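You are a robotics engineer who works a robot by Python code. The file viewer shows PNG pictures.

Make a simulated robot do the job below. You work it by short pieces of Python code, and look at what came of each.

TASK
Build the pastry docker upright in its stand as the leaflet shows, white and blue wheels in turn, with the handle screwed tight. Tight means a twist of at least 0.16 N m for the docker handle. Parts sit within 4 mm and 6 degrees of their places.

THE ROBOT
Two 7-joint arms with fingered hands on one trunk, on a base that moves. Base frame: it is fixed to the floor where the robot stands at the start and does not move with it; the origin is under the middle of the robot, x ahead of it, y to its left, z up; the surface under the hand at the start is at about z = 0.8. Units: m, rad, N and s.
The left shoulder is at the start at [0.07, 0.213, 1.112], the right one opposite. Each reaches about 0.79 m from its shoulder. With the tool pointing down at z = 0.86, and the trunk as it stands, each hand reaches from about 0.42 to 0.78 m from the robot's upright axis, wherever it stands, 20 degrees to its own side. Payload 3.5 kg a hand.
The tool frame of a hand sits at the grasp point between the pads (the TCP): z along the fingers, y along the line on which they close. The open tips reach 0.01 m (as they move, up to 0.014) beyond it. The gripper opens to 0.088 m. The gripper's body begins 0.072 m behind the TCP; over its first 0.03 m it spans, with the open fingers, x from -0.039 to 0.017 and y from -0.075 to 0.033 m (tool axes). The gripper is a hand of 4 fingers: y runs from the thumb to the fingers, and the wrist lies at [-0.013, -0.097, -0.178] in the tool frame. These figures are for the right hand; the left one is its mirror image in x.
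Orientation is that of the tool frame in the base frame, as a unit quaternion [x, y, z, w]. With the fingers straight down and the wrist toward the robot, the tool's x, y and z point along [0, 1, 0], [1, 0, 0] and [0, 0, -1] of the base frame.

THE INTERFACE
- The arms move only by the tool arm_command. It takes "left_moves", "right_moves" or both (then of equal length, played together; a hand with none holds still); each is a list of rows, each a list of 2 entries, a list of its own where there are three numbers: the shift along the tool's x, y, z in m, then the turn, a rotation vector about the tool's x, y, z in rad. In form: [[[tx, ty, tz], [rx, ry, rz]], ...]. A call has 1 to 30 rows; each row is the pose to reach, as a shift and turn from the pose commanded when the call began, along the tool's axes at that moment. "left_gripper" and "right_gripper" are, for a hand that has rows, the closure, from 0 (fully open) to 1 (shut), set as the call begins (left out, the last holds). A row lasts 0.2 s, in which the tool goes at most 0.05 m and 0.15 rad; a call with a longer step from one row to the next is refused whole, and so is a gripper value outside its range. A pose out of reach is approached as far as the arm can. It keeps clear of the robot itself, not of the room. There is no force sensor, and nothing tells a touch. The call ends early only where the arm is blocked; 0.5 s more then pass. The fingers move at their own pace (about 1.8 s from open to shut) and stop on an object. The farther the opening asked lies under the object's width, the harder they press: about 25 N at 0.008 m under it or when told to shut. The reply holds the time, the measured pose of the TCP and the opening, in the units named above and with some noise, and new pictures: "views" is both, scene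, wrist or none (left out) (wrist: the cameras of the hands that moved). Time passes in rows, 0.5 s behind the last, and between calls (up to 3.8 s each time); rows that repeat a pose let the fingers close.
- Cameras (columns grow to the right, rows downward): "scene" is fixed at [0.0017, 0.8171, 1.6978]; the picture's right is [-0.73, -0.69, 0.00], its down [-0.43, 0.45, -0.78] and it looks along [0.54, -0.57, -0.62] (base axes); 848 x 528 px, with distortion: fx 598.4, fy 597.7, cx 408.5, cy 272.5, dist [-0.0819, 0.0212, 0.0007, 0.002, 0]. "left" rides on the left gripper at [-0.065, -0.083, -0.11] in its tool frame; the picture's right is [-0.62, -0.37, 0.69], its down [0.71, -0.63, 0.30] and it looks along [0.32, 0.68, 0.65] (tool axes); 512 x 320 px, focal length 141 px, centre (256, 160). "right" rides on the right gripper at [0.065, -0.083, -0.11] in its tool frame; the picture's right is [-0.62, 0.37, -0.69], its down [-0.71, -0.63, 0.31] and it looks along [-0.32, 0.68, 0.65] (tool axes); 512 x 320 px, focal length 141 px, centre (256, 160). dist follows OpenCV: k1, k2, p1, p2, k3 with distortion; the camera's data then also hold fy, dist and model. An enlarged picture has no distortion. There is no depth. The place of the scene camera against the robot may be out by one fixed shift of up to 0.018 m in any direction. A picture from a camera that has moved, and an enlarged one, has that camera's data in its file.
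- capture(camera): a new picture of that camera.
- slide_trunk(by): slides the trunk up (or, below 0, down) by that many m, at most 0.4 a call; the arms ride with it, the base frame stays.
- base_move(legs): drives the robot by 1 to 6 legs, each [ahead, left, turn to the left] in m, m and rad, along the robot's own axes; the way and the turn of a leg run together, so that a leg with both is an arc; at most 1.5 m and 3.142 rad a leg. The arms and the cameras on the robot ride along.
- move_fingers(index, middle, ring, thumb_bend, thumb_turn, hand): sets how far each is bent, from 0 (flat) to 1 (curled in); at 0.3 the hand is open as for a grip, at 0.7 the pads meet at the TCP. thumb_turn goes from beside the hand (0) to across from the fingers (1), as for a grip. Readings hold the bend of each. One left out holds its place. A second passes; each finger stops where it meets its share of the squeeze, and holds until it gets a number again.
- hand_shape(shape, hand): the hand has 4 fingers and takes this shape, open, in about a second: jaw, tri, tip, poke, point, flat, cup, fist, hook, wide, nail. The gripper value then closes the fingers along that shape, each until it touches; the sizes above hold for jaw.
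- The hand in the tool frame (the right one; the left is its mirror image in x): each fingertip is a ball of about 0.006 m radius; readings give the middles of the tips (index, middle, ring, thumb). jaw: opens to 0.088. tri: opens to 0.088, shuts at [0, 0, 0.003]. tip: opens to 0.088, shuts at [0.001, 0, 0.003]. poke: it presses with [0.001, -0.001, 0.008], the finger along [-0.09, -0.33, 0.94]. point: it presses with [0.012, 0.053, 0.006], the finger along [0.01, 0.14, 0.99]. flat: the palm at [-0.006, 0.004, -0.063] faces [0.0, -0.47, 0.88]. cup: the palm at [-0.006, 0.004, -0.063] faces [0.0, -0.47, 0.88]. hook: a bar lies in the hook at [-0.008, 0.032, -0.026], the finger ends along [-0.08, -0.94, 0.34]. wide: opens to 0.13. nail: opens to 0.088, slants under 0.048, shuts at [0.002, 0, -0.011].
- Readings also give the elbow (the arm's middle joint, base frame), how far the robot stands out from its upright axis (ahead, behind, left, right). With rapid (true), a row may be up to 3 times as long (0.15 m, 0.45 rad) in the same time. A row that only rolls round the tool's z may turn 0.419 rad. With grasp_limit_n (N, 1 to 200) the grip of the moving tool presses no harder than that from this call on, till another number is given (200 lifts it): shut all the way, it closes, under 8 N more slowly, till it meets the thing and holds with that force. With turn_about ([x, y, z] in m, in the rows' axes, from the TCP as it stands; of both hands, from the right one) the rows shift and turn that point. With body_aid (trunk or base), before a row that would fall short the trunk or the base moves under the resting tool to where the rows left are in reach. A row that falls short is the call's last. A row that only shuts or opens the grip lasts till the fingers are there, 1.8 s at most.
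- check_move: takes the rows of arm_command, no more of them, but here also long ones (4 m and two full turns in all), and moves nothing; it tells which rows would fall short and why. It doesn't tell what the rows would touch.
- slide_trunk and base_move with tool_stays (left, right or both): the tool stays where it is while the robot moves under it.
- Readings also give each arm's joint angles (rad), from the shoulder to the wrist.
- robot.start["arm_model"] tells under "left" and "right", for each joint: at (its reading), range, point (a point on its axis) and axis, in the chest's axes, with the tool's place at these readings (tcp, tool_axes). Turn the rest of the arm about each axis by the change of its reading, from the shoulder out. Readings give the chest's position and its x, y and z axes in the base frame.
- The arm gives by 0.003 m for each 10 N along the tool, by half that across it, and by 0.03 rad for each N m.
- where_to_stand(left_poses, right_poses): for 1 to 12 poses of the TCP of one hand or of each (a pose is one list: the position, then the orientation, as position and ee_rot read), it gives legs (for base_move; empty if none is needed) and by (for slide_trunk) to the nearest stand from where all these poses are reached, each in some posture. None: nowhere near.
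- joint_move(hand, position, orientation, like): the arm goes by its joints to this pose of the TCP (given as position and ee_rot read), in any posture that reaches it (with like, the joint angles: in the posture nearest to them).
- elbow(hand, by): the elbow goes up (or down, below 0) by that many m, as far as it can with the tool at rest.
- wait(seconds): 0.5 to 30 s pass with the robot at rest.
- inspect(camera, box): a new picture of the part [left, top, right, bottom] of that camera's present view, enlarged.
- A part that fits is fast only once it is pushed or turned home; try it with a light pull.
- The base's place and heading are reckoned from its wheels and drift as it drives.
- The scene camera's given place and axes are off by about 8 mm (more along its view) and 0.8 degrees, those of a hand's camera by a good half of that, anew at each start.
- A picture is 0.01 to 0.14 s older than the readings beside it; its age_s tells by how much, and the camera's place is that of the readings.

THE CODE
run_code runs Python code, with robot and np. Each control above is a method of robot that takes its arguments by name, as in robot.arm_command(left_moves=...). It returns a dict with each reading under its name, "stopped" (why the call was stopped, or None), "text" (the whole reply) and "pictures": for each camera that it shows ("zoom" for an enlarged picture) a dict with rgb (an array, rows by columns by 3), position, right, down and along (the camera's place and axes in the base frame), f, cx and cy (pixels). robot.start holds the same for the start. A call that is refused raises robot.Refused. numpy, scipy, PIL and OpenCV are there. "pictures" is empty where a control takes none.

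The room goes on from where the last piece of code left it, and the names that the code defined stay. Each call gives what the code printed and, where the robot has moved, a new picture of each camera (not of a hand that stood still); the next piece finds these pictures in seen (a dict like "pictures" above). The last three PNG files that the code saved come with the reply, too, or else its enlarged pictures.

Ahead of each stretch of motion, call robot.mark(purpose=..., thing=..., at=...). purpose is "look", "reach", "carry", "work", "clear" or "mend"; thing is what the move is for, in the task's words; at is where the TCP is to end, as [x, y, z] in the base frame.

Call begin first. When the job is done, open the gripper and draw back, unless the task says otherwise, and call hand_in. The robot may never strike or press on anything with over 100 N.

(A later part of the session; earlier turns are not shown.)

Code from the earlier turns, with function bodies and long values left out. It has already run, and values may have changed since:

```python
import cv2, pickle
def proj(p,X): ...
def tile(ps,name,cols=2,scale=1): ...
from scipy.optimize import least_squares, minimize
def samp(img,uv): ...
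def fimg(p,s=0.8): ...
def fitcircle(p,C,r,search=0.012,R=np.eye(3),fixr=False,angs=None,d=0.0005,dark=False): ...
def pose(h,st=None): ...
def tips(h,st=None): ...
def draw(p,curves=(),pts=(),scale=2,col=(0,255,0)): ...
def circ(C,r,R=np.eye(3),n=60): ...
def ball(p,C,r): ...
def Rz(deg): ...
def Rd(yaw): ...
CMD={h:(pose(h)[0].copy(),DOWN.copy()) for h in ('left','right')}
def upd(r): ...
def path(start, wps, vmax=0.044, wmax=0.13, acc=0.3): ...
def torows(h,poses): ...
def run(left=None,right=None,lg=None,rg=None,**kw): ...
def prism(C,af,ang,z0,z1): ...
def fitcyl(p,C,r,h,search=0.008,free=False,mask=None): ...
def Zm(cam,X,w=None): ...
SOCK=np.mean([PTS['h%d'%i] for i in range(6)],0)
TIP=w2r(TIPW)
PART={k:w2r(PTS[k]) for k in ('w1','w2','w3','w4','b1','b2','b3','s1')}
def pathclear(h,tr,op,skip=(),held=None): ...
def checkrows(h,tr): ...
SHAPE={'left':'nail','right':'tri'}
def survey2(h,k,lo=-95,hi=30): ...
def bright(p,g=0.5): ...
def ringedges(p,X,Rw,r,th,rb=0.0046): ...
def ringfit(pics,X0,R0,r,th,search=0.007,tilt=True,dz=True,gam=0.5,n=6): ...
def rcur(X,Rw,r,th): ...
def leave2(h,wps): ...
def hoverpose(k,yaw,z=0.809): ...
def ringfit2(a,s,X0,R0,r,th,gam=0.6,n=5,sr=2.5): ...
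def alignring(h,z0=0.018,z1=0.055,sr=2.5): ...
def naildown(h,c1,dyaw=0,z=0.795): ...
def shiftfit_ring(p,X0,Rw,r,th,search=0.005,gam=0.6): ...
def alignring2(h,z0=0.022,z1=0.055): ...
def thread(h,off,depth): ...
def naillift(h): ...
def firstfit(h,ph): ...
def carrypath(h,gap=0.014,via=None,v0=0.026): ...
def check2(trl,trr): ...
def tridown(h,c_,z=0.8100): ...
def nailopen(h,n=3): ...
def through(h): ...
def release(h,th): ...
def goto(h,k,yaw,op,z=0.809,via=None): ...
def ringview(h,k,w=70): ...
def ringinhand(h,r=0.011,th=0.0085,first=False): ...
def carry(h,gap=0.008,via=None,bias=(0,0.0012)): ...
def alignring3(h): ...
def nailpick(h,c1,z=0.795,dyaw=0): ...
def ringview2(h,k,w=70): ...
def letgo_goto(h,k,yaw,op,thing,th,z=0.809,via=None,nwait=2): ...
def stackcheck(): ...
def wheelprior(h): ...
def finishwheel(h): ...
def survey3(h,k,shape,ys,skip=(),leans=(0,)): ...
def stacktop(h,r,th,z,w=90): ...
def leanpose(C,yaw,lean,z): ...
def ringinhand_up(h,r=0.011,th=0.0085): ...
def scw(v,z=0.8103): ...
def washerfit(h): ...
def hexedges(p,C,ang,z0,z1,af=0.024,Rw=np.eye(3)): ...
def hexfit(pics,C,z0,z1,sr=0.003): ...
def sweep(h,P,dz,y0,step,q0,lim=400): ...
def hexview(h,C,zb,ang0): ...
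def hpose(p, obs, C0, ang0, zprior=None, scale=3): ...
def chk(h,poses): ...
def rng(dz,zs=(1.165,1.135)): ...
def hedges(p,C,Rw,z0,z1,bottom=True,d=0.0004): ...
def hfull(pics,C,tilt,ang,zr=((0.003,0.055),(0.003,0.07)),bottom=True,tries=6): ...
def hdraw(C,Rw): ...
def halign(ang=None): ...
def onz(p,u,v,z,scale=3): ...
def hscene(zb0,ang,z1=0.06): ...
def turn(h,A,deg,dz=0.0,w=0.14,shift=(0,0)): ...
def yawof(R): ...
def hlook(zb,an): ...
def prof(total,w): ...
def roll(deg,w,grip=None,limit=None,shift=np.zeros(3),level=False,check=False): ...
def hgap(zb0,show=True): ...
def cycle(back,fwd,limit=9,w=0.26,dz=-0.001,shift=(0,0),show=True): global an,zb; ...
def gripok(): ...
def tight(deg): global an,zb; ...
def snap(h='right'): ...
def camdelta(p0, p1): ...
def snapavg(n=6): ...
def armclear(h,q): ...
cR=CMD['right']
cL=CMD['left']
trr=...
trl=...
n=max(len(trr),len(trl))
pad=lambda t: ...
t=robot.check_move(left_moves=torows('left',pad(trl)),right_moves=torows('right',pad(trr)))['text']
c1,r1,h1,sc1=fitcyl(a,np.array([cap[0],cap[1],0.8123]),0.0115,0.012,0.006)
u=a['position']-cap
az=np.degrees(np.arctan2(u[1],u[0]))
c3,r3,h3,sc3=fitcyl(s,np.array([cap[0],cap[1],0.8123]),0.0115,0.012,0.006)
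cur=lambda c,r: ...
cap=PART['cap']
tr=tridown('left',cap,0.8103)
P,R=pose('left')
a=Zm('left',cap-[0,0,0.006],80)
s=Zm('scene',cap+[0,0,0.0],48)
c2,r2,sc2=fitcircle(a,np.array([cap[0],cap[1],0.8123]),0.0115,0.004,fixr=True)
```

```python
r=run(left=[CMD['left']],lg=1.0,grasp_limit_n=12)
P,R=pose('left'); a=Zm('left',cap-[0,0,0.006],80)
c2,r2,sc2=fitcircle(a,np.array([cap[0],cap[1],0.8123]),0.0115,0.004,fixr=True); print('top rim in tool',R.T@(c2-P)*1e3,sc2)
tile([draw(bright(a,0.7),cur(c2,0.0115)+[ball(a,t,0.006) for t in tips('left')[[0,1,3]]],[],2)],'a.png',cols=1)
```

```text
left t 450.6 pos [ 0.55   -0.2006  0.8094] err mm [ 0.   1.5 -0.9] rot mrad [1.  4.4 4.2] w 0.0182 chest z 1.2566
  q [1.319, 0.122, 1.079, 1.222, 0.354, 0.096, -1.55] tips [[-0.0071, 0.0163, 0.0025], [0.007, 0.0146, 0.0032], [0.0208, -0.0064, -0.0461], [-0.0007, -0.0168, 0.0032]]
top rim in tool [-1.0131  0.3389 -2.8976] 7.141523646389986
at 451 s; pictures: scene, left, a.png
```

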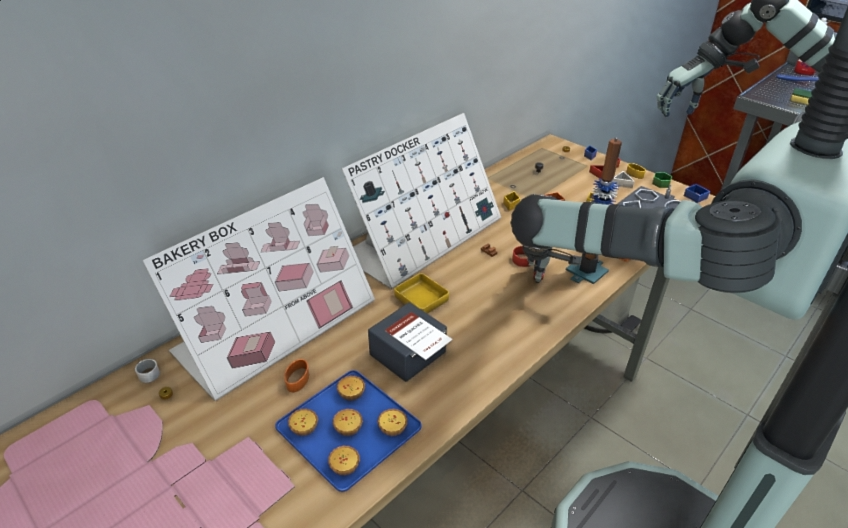

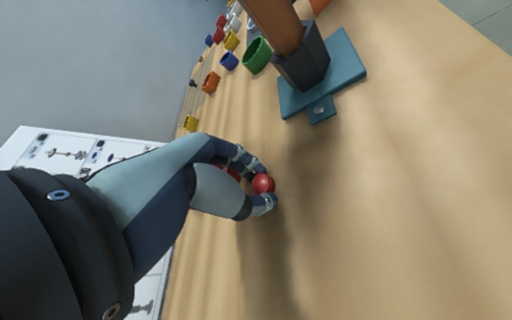

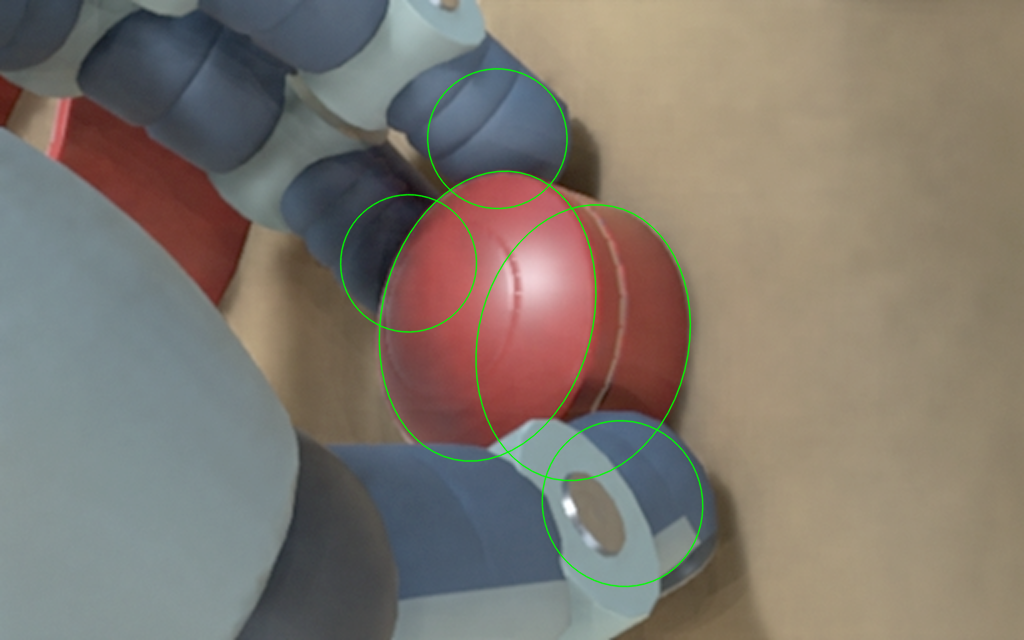

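```python
h='left'; c=CMD[h]; YC=-35
capT=np.array([-0.001,0.0003,0.0091])   # centre of the cap's underside, tool axes
PIN=np.array([0.4772,-0.3068,1.156])
T=PIN+[0,0,0.011]-Rd(YC)@capT
tr=[(c[0]+[0,0,0.001],c[1])]+path((c[0]+[0,0,0.001],c[1]),[dict(p=c[0]+[0,0,0.02],v=0.008,r=0.005),dict(p=[0.535,-0.205,1.17],R=Rd(-42),v=0.044,r=0.06),dict(p=T+[0.004,0.008,0.02],R=Rd(YC),v=0.028,r=0.012),dict(p=T,v=0.009)])
print(len(tr),T,pathclear(h,tr[3:],0.022,skip=('cap',)))
t=robot.check_move(left_moves=torows(h,tr))['text']; print(t[:200])
if t.startswith('every'):
    robot.mark(purpose='carry',thing='red cap',at=[float(T[0]),float(T[1]),1.157])
    r=run(left=tr); PART.pop('cap',None)
    P,R=pose(h); a=Zm('left',P+R@[0,0,0.015],90); s=Zm('scene',PIN+[0,0,0.004],48); b=Zm('right',PIN+[0,0,0.004],40)
    B=P+R@capT; cc=[circ(B,0.0115),circ(B+[0,0,0.012],0.0115),circ(PIN,0.002)]+prism(PIN,0.024,39.8,1.12,1.1478)
    tile([draw(bright(a,0.7),cc,[],1.65),draw(bright(s,0.7),cc,[],1),draw(bright(b,0.7),cc,[],1.65)],'a.png')
```

```text
18 [ 0.4775 -0.3058  1.1761] ((np.float64(10.4), 'rod'), 14)
every row is in reach
left fingertips at the last pose, as now bent (base frame): [[0.485, -0.32, 1.173], [0.492, -0.308, 1.172], [0.483, -0.285, 1.222], [0.462, -0.295, 1.173]]
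left t 454.7 pos [ 0.4758 -0.3048  1.1765] err mm [-1.7  1.   0.4] rot mrad [ 2.6  3.6 -4. ] w 0.017 chest z 1.2564
  q [2.168, -0.147, 1.527, 1.527, 1.175, -0.007, -0.393] tips [[-0.0079, 0.0138, 0.0031], [0.0065, 0.0135, 0.0034], [0.0225, -0.0025, -0.0549], [-0.001, -0.0137, 0.0019]]
at 455 s; pictures: scene, left, a.png
```

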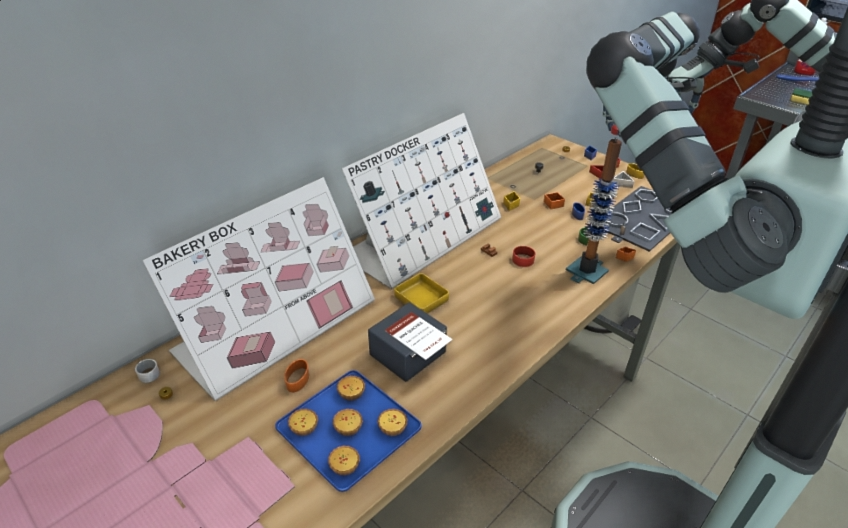

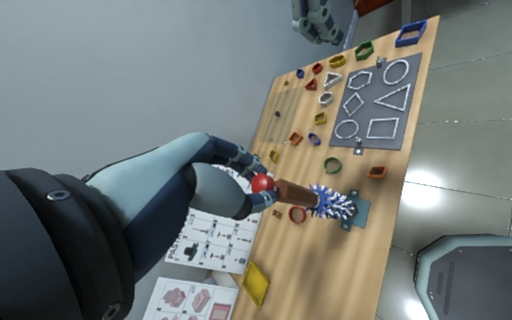

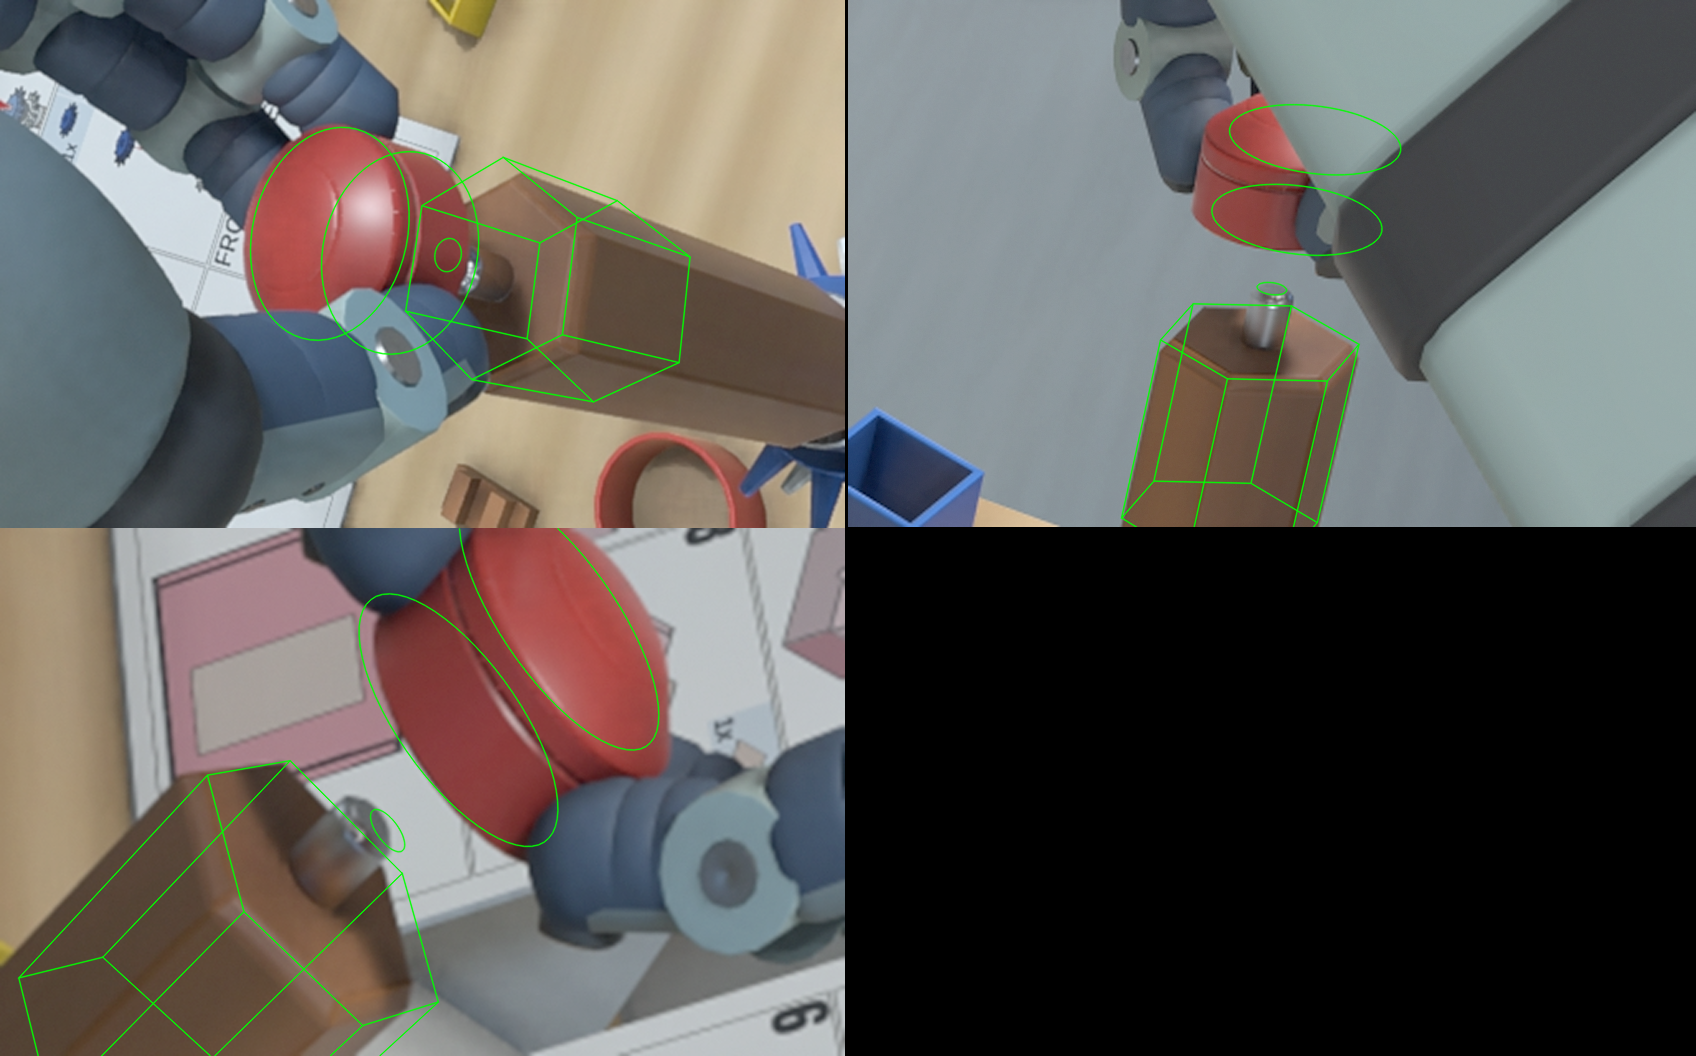

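```python
h='left'; c=CMD[h]
tr=path(c,[dict(p=c[0]+[-0.0014,0.0007,-0.0098],v=0.005)])
r=run(left=tr)
def shiftfit(p,I,O,C,sr=0.004,gam=0.7):
    img=fimg(bright(p,gam),1.0); d=C-p['position']; d/=np.linalg.norm(d); e1=np.cross([0,0,1],d); e1/=np.linalg.norm(e1); e2=np.cross(d,e1)
    f=lambda v:-np.sqrt(np.linalg.norm(samp(img,proj(p,I+(e1*v[0]+e2*v[1])*1e-3))-samp(img,proj(p,O+(e1*v[0]+e2*v[1])*1e-3)),axis=-1)).mean()
    g=np.arange(-sr*1e3,sr*1e3+.01,0.25); v=np.array(min((f((x,y)),x,y) for x in g for y in g)[1:])
    m=minimize(f,v,method='Nelder-Mead',options=dict(initial_simplex=np.vstack([v,v+0.15*np.eye(2)]))); return (e1*m.x[0]+e2*m.x[1])*1e-3,-m.fun
def capedges(p,B,d=0.0003):
    u=p['position']-B; az=np.arctan2(u[1],u[0]); E=lambda t:np.stack([np.cos(t),np.sin(t),0*t],-1)
    e=E(az+np.radians(np.linspace(-88,88,40))); I=[B+[0,0,0.0003]+e*(0.0114-d)+[0,0,d]]; O=[B+[0,0,0.0003]+e*(0.0114+d)-[0,0,d]]
    for sg in (1,-1):
        e=E(np.array([az+sg*np.radians(88)])); zs=np.linspace(0.001,0.011,8)[:,None]*np.array([0,0,1]); I.append(B+zs+e*(0.0115-d)); O.append(B+zs+e*(0.0115+d))
    return np.vstack(I),np.vstack(O)
def capalign(gapz=None):
    P,R=pose('left'); B=P+R@capT; Ht=np.array([PIN[0],PIN[1],1.147])
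    pics=[Zm('left',P+R@[0,0,0.018],90),Zm('scene',PIN+[0,0,-0.004],48),Zm('right',PIN+[0,0,-0.004],44)]; A_=[];b_=[];ims=[]
    for k,p in enumerate(pics):
        dc,s1=shiftfit(p,*capedges(p,B),B)
        I,O=hedges(p,Ht,Rz(39.8),-0.022,-0.002,bottom=False,d=0.0003)
        u=p['position']-Ht; t=np.radians(39.8+60*np.arange(7)); V=np.stack([np.cos(t),np.sin(t),0*t],-1)
        for i in range(6):
            n=(V[i]+V[i+1])/np.sqrt(3)
            if n@u>0:
                X=Ht+0.0128*(V[i]+np.linspace(0.1,0.9,8)[:,None]*(V[i+1]-V[i])); I=np.vstack([I,X-n*0.0005]); O=np.vstack([O,X+n*0.0003-[0,0,0.0003]])
        dh,s2=shiftfit(p,I,O,Ht)
        d=Ht-p['position']; d/=np.linalg.norm(d); e1=np.cross([0,0,1],d); e1/=np.linalg.norm(e1); e2=np.cross(d,e1); D=B+dc-Ht-dh
        print(k,'side %.2f up %.2f'%(D@e1*1e3,D@e2*1e3),np.round(e1[:2],2),np.round(e2,2),round(s1,1),round(s2,1))
        A_+=[e1,0.5*e2]; b_+=[D@e1,0.5*D@e2]
        ims.append(draw(bright(p,0.7),[circ(B+dc,0.0115),circ(B+dc+[0,0,0.012],0.0115)]+prism(Ht+dh,0.024,39.8,1.125+dh[2],1.147+dh[2]),[],1 if k==1 else 1.65))
    x=np.linalg.lstsq(np.array(A_),np.array(b_),rcond=None)[0]; print('cap underside - handle top mm',np.round(x*1e3,2),'resid',np.round((np.array(A_)@x-b_)*1e3,2))
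    tile(ims,'a.png'); return x
x=capalign()
```

```text
left t 455.8 pos [ 0.4743 -0.3054  1.1665] err mm [-1.8 -0.3  0.2] rot mrad [ 0.9  2.7 -4. ] w 0.017 chest z 1.2564
  q [2.154, -0.145, 1.517, 1.55, 1.166, 0.016, -0.377] tips [[-0.0079, 0.0138, 0.0031], [0.0065, 0.0135, 0.0034], [0.0225, -0.0025, -0.0549], [-0.001, -0.0137, 0.0019]]
0 side 0.76 up 7.27 [-0.04  1.  ] [0.77 0.03 0.63] 5.9 5.2
1 side 0.59 up 7.64 [0.92 0.39] [ 0.16 -0.38  0.91] 6.0 7.0
2 side 0.69 up 8.58 [-0.81  0.58] [0.28 0.39 0.88] 7.5 6.8
cap underside - handle top mm [0.19 0.99 9.44] resid [ 0.22 -0.56 -0.03  0.31 -0.27  0.09]
at 456 s; pictures: scene, left, a.png
```

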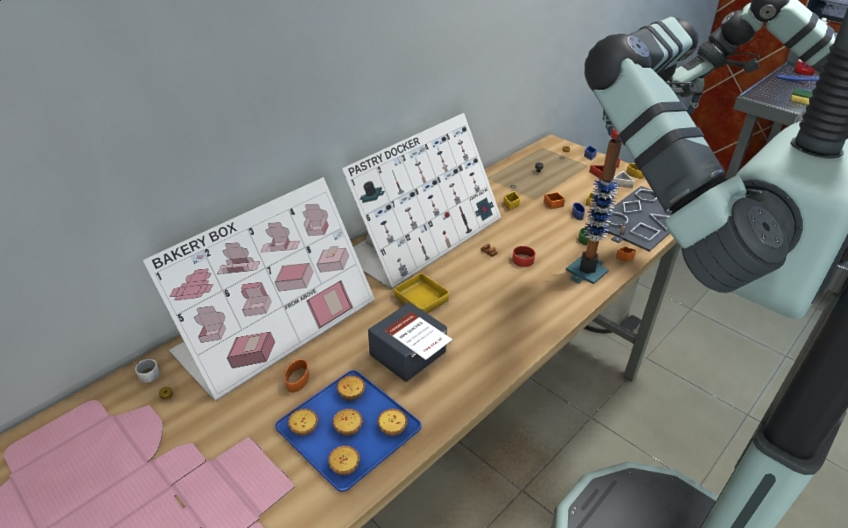

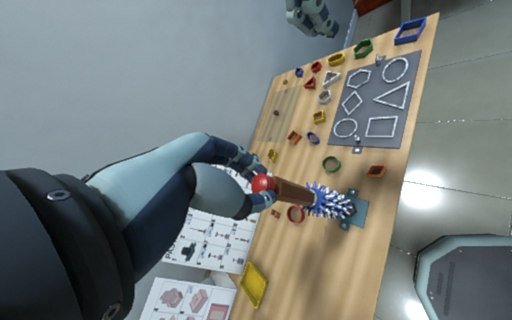

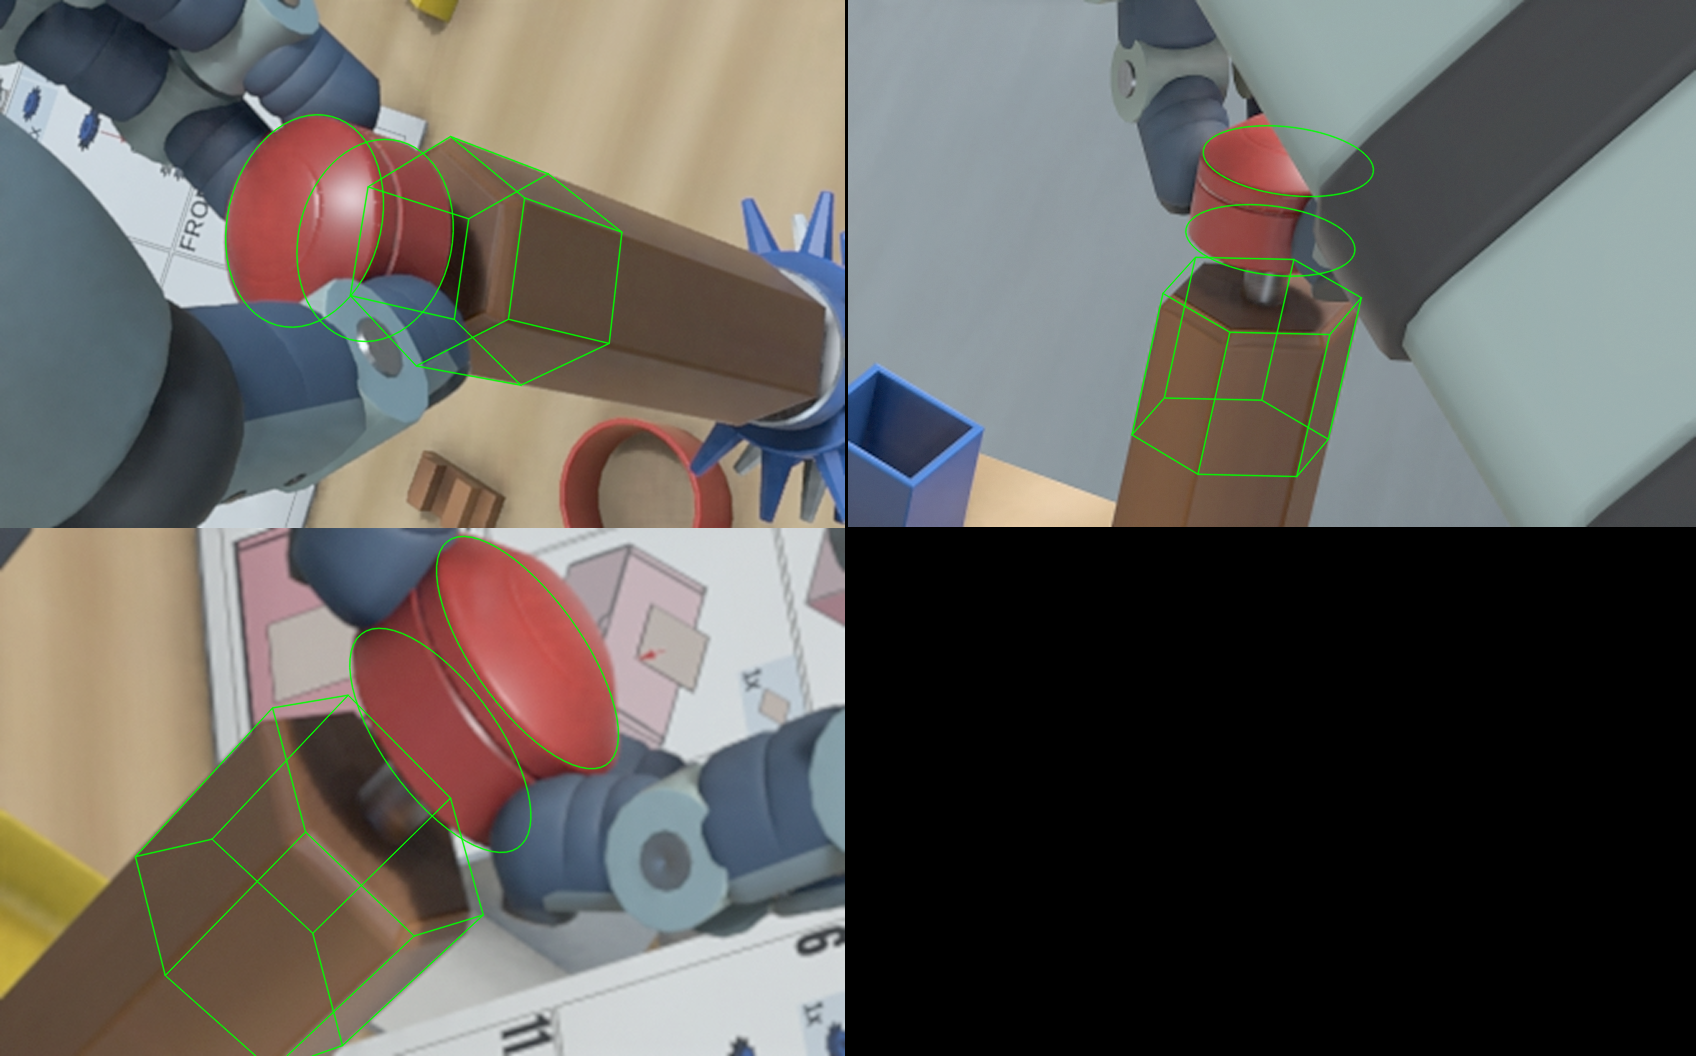

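```python
h='left'; c=CMD[h]
tr=thread(h,np.array([0.0001,0.0009]),0.006)
r=run(left=tr)
x=capalign()
```

```text
left t 456.7 pos [ 0.4751 -0.3071  1.1614] err mm [-0.9 -1.1  1.1] rot mrad [ 0.9  2.7 -4. ] w 0.017 chest z 1.2564
  q [2.145, -0.148, 1.508, 1.555, 1.159, 0.028, -0.372] tips [[-0.0079, 0.0138, 0.0031], [0.0071, 0.0156, 0.0026], [0.0225, -0.0025, -0.0549], [-0.001, -0.0137, 0.0019]]
0 side -0.24 up 1.94 [-0.06  1.  ] [0.76 0.05 0.65] 6.0 5.4
1 side 0.13 up 2.92 [0.92 0.39] [ 0.16 -0.38  0.91] 6.8 6.8
2 side 0.19 up 3.09 [-0.81  0.58] [0.28 0.39 0.88] 7.3 7.2
cap underside - handle top mm [-0.03 -0.04  3.3 ] resid [ 0.2   0.08 -0.17  0.05 -0.19 -0.11]
at 457 s; pictures: scene, left, a.png
```

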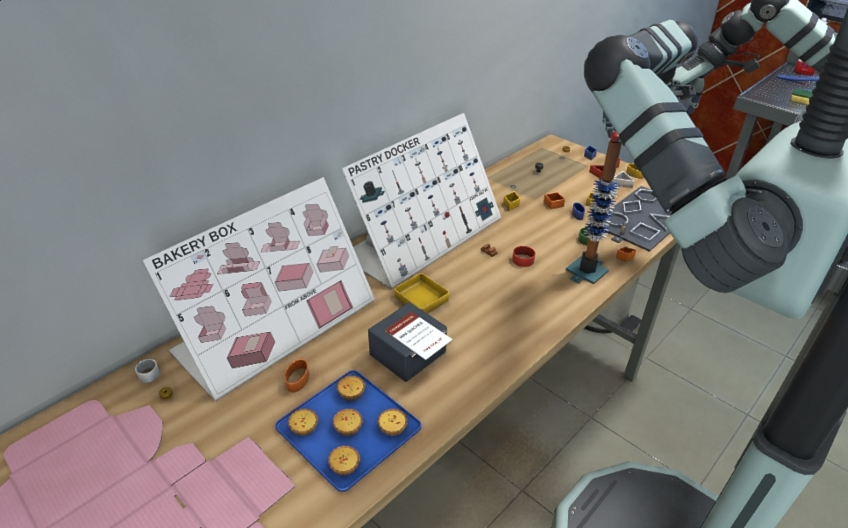

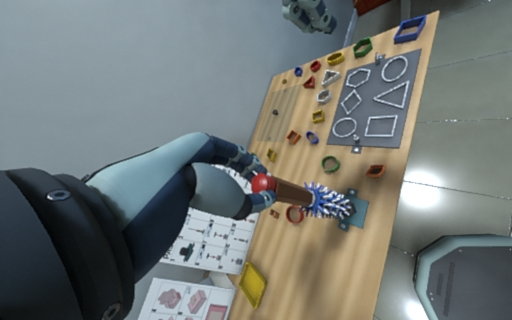

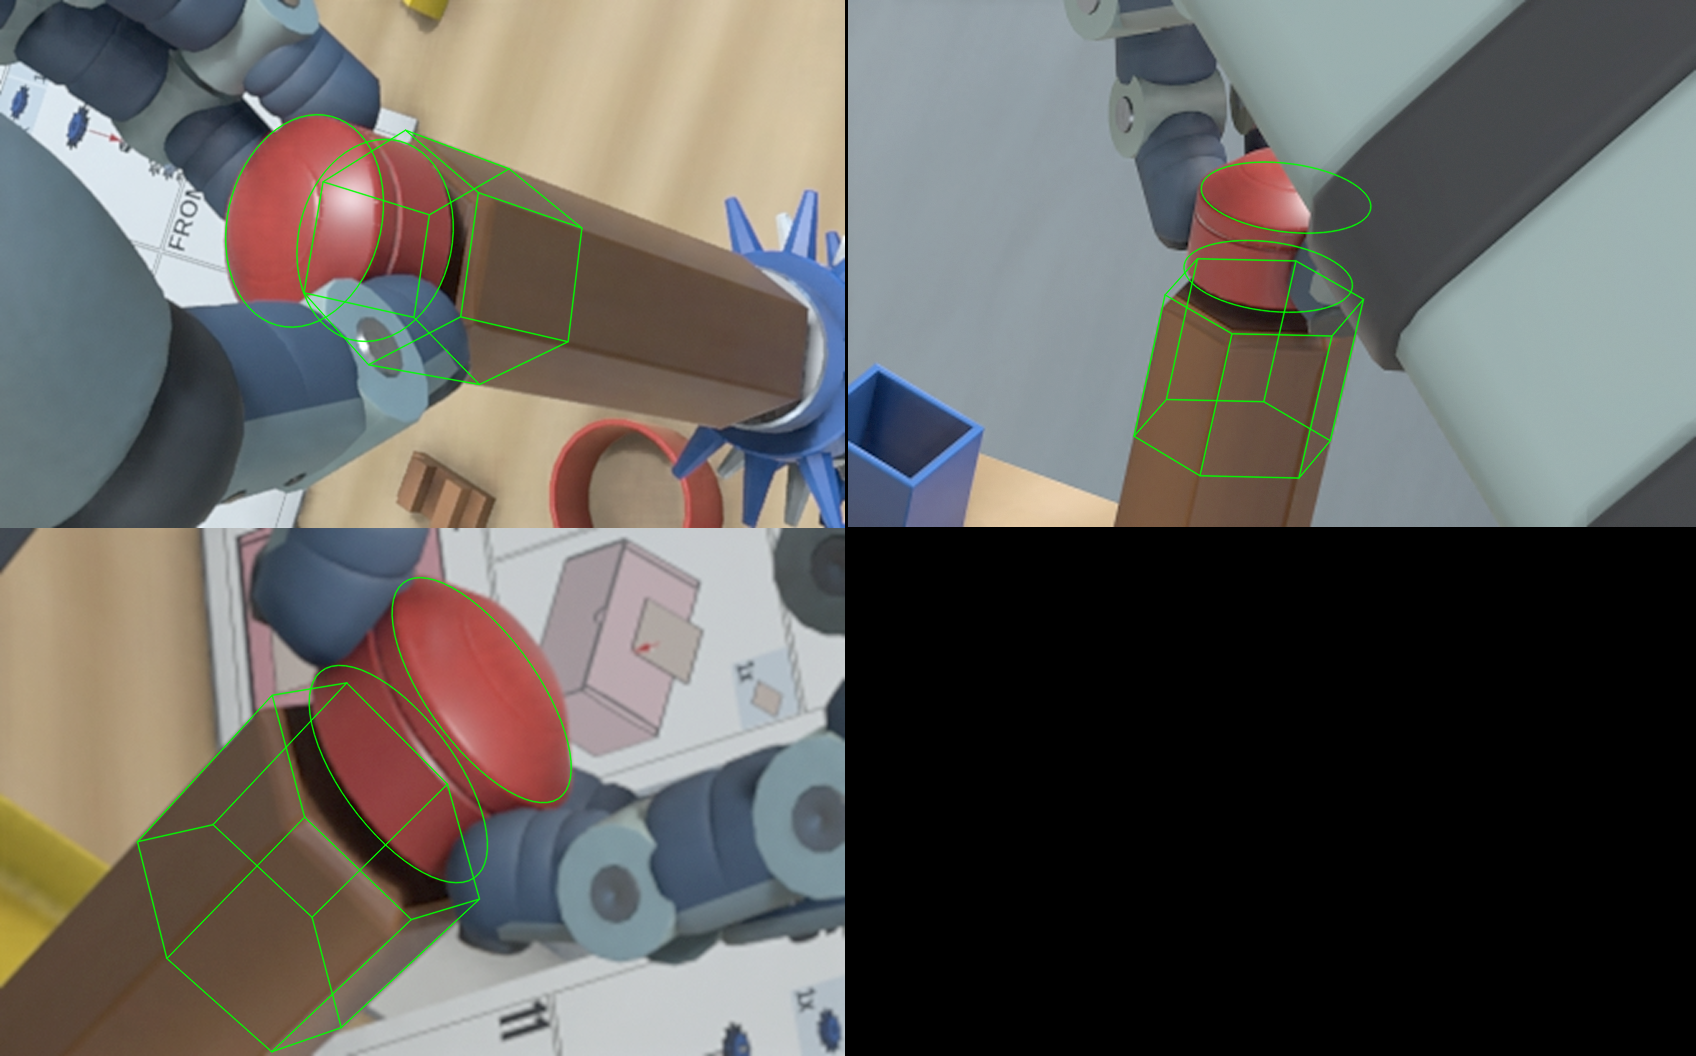

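```python
h='left'; c=CMD[h]
robot.mark(purpose='work',thing='red cap',at=[float(PIN[0]),float(PIN[1]),1.156])
tr=[(c[0]-[0,0,z],c[1]) for z in (0.0005,0.002,0.0035,0.005,0.0065,0.0075)]
r=run(left=tr,lg=1.0,grasp_limit_n=20)
x=capalign()
```

```text
left t 458.3 pos [ 0.4753 -0.3058  1.157 ] err mm [-0.7  0.2  4.2] rot mrad [-5.3 -2.8 -4. ] w 0.0156 chest z 1.2553
  q [2.136, -0.15, 1.499, 1.56, 1.148, 0.044, -0.367] tips [[-0.0072, 0.0129, 0.0031], [0.0066, 0.0131, 0.0014], [0.0225, -0.0025, -0.0549], [-0.0006, -0.0137, 0.0023]]
0 side -0.13 up 0.04 [-0.04  1.  ] [0.75 0.03 0.66] 4.7 5.1
1 side 0.77 up -0.05 [0.92 0.39] [ 0.16 -0.38  0.91] 5.4 6.2
2 side -1.09 up -0.31 [-0.81  0.58] [0.28 0.39 0.88] 5.2 6.1
cap underside - handle top mm [ 1.01 -0.22 -0.58] resid [-0.13  0.16  0.07 -0.11  0.14 -0.  ]
at 458 s; pictures: scene, left, a.png
```

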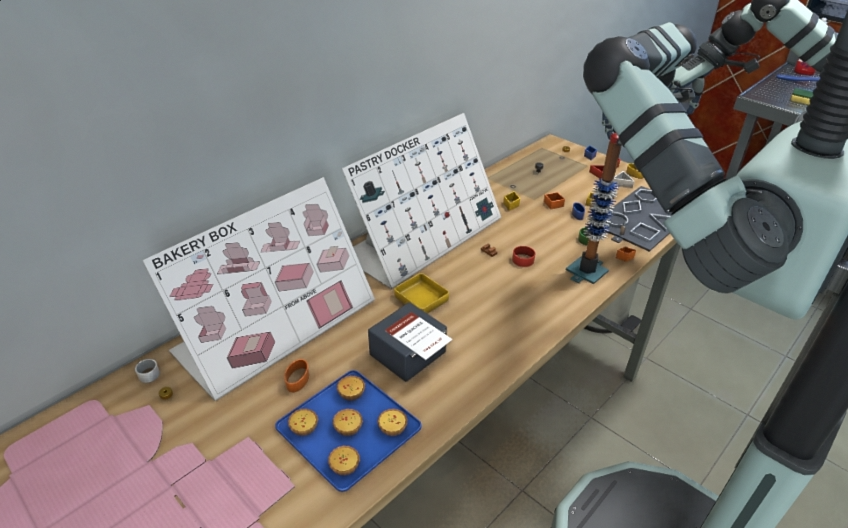

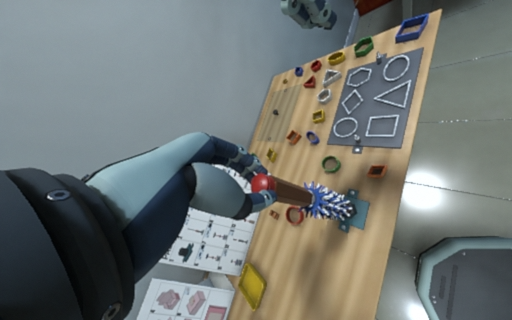

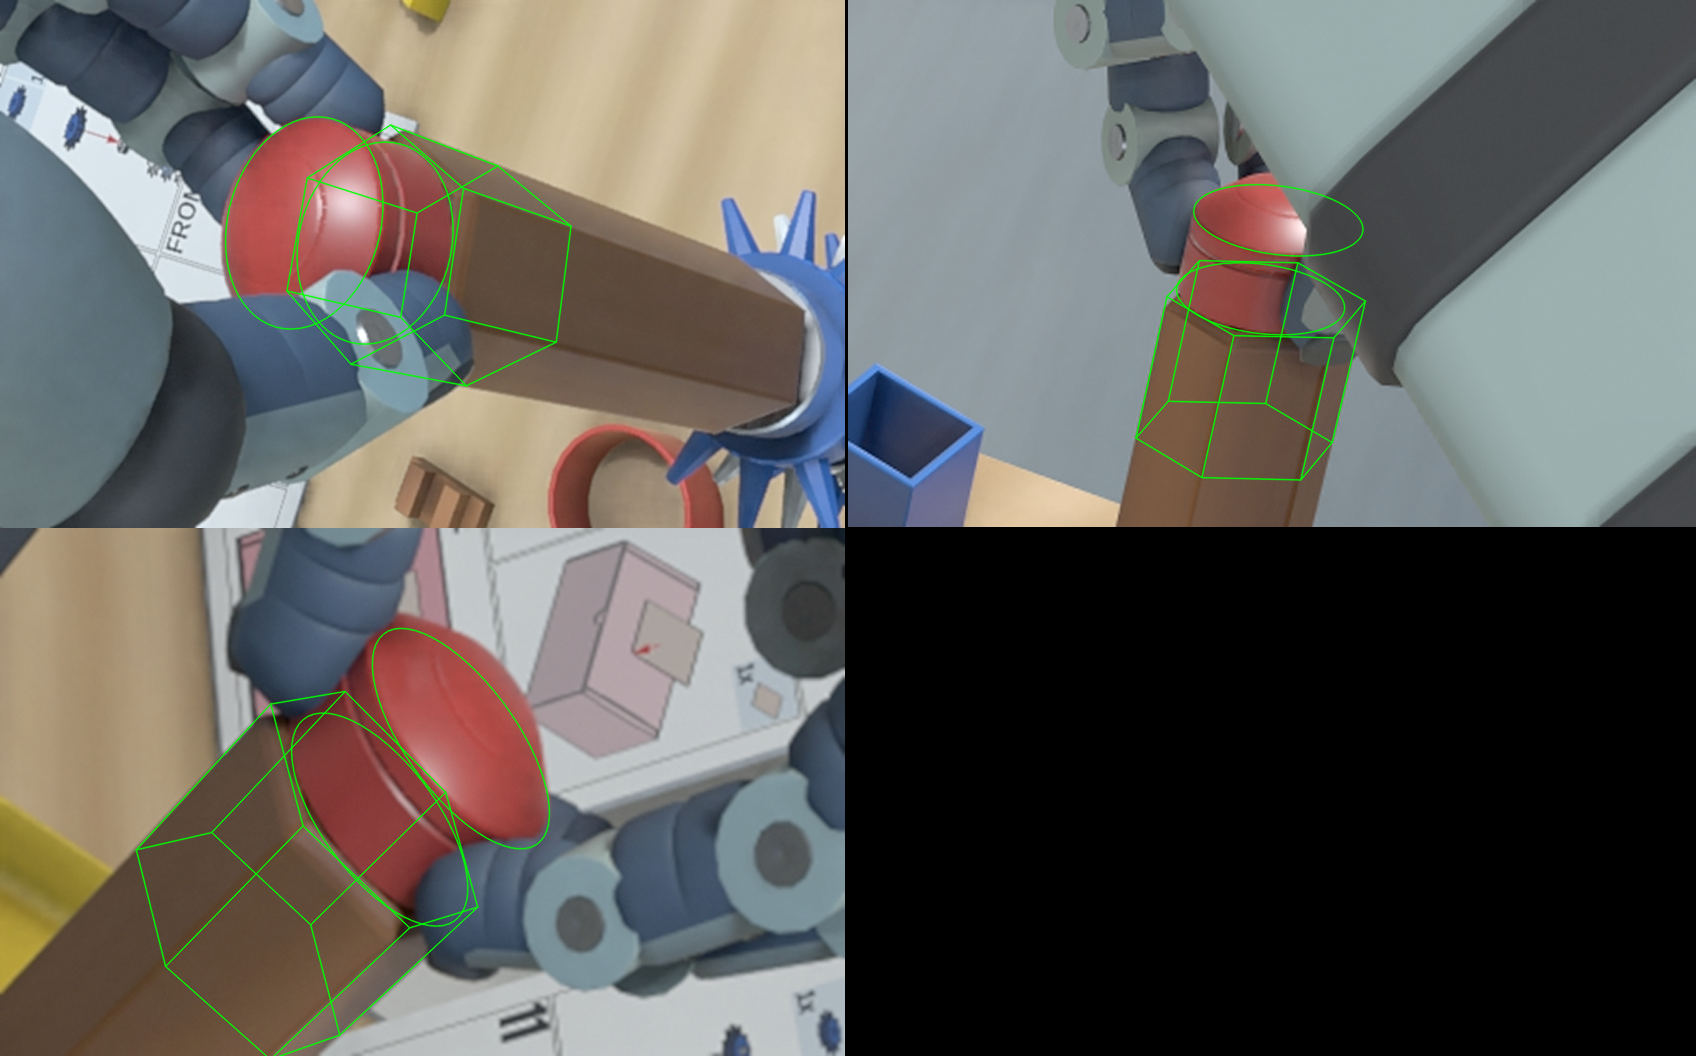

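```python
def capview():
    P,R=pose('left')
    b=Zm('right',PIN+[0,0,-0.006],30); s=Zm('scene',PIN+[0,0,-0.006],48); s2=Zm('scene',[SOCK[0],SOCK[1],0.87],60)
    sc=cv2.resize(np.asarray(bright(s,0.7)['rgb'])[132:396,212:636],None,fx=2,fy=2,interpolation=cv2.INTER_CUBIC)
    tile([draw(bright(b,0.6),[],[],1.65),sc,draw(bright(s2,0.7),[],[],1)],'a.png'); return b,s,s2
v0=capview()
```

```text
at 458 s; pictures: a.png
```

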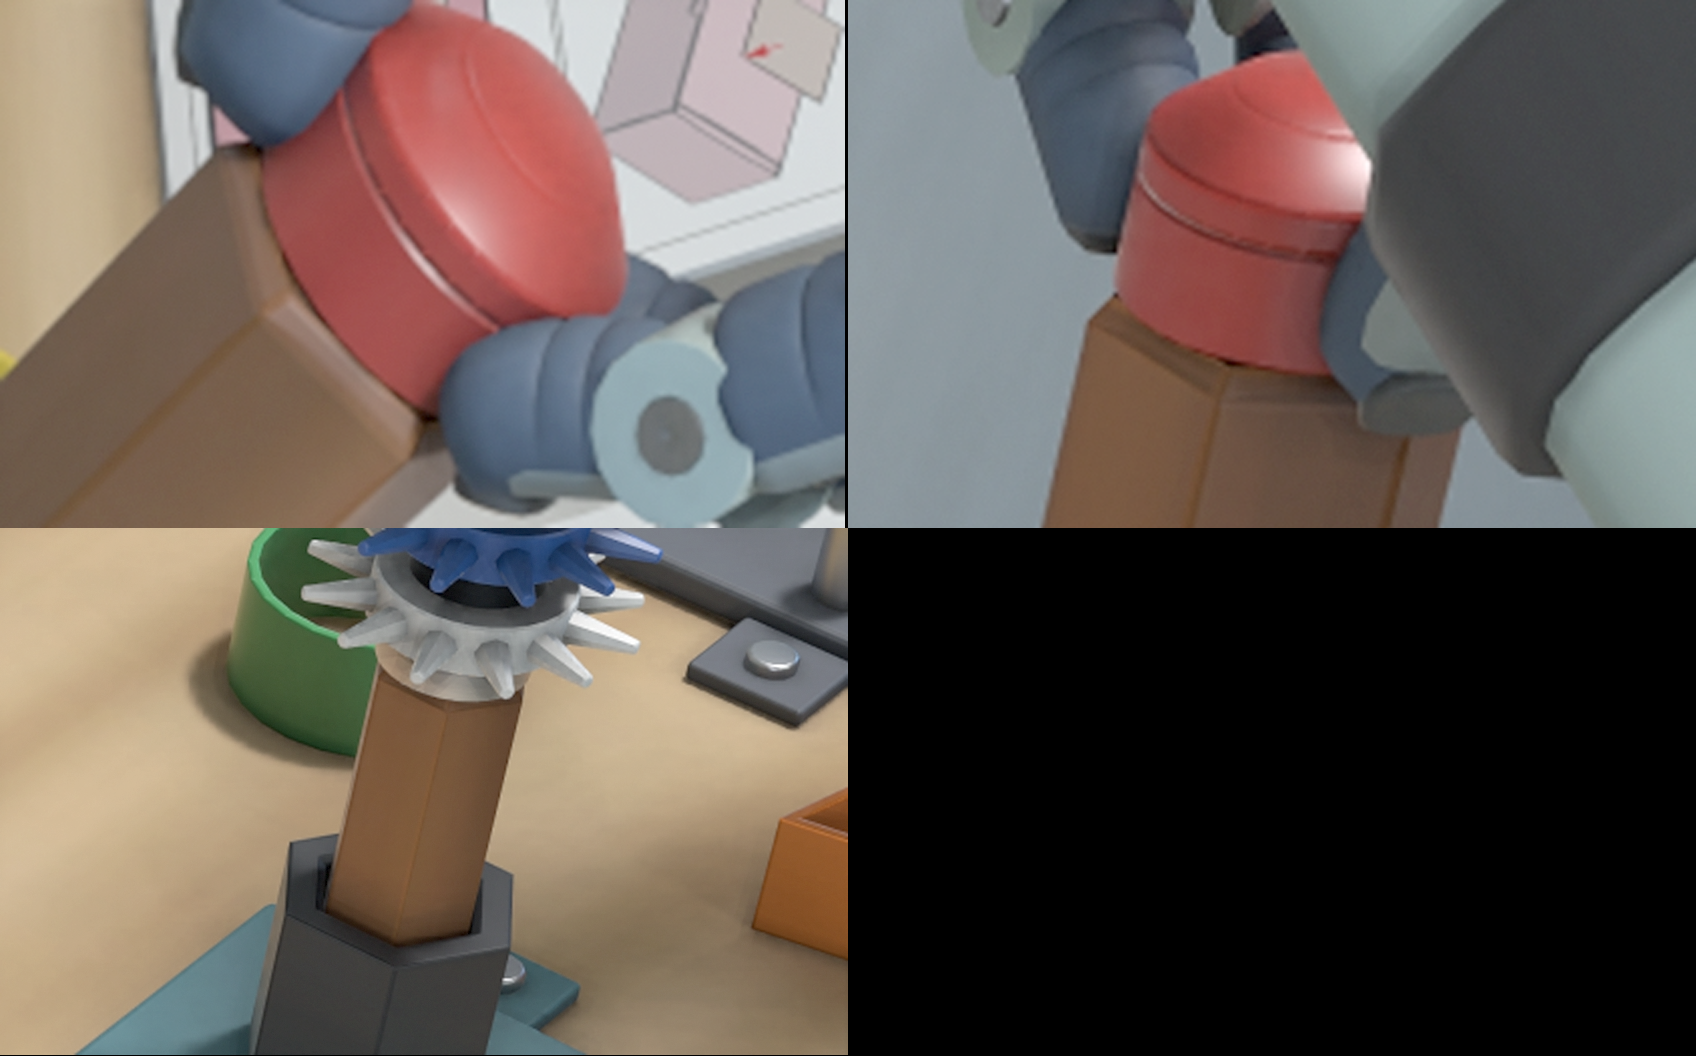

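```python
h='left'; c=CMD[h]
r=run(left=[(c[0]-[0,0,z],c[1]) for z in (0.001,0.002)])
c=CMD[h]
r=run(left=[(c[0]+[0,0,z],c[1]) for z in (0.0015,0.003,0.0045)])
c=CMD[h]
r=run(left=[(c[0]+[0,0,z],c[1]) for z in (0.0003,0.0008,0.002,0.0032,0.0044)],lg=1.0,grasp_limit_n=2)
v1=capview()
```

```text
left t 459.1 pos [ 0.4753 -0.3055  1.1568] err mm [-0.7  0.5  6. ] rot mrad [-5.2 -7.2 -2.2] w 0.0158 chest z 1.2573
  q [2.135, -0.148, 1.497, 1.564, 1.145, 0.049, -0.367] tips [[-0.0072, 0.0129, 0.0031], [0.0079, 0.0134, 0.0013], [0.0225, -0.0025, -0.0549], [-0.0008, -0.0146, 0.0022]]
left t 460.0 pos [ 0.4756 -0.3059  1.1553] err mm [-0.4  0.1  0. ] rot mrad [ 0.  0. -4.] w 0.0157 chest z 1.2557
  q [2.14, -0.148, 1.499, 1.56, 1.148, 0.037, -0.368] tips [[-0.0072, 0.0129, 0.0031], [0.0077, 0.0142, 0.0018], [0.0225, -0.0025, -0.0549], [0.0008, -0.0142, 0.0027]]
left t 461.5 pos [ 0.4746 -0.3055  1.1594] err mm [-1.4  0.5 -0.3] rot mrad [-0.1  4.5 -6.7] w 0.0166 chest z 1.2558
  q [2.147, -0.148, 1.504, 1.559, 1.154, 0.026, -0.368] tips [[-0.007, 0.0144, 0.003], [0.0076, 0.0155, 0.0036], [0.0209, -0.0047, -0.0528], [0.0003, -0.0156, 0.0028]]
at 461 s; pictures: scene, left, a.png
```

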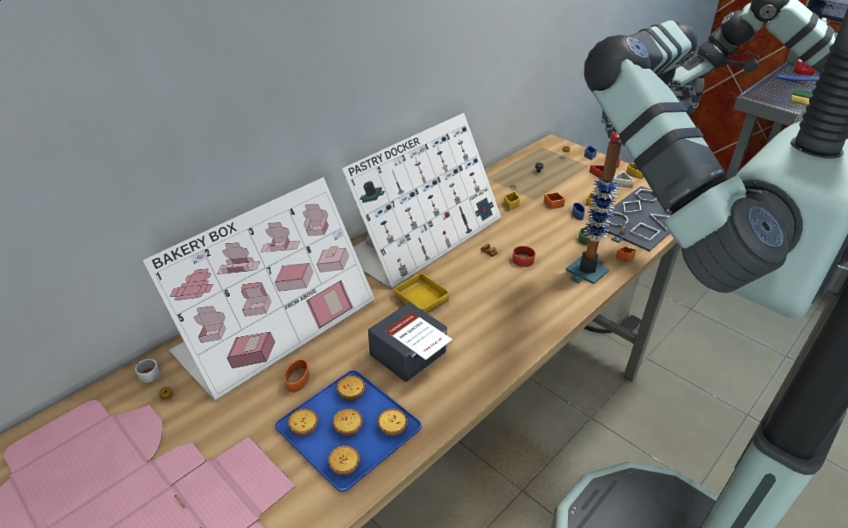

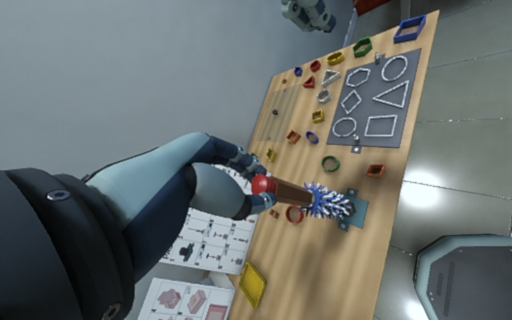

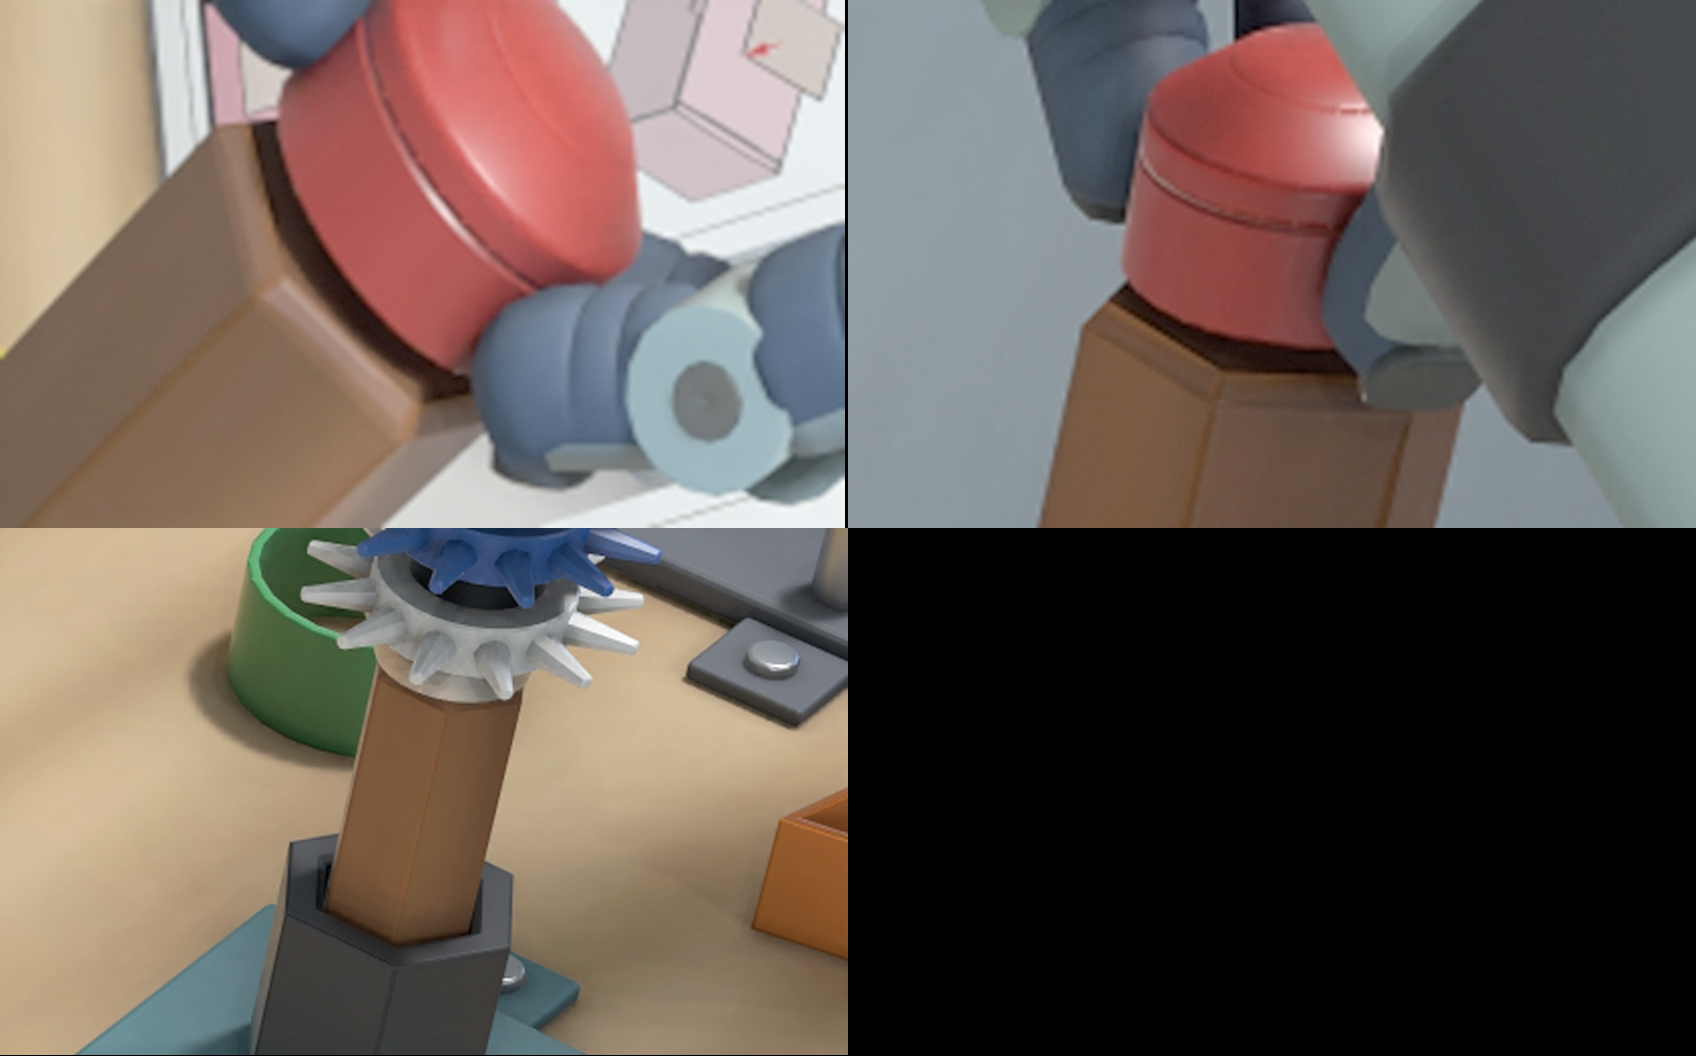

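```python
z1=robot.inspect(camera='scene',box=[420,222,472,254])['pictures']['zoom']
z2=robot.inspect(camera='scene',box=[400,232,452,264])['pictures']['zoom']
z3=robot.inspect(camera='scene',box=[436,198,500,238])['pictures']['zoom']
z4=robot.inspect(camera='scene',box=[368,155,428,192])['pictures']['zoom']
tile([z1,z2,z3,z4],'a.png')
```

```text
at 461 s; pictures: a.png
```

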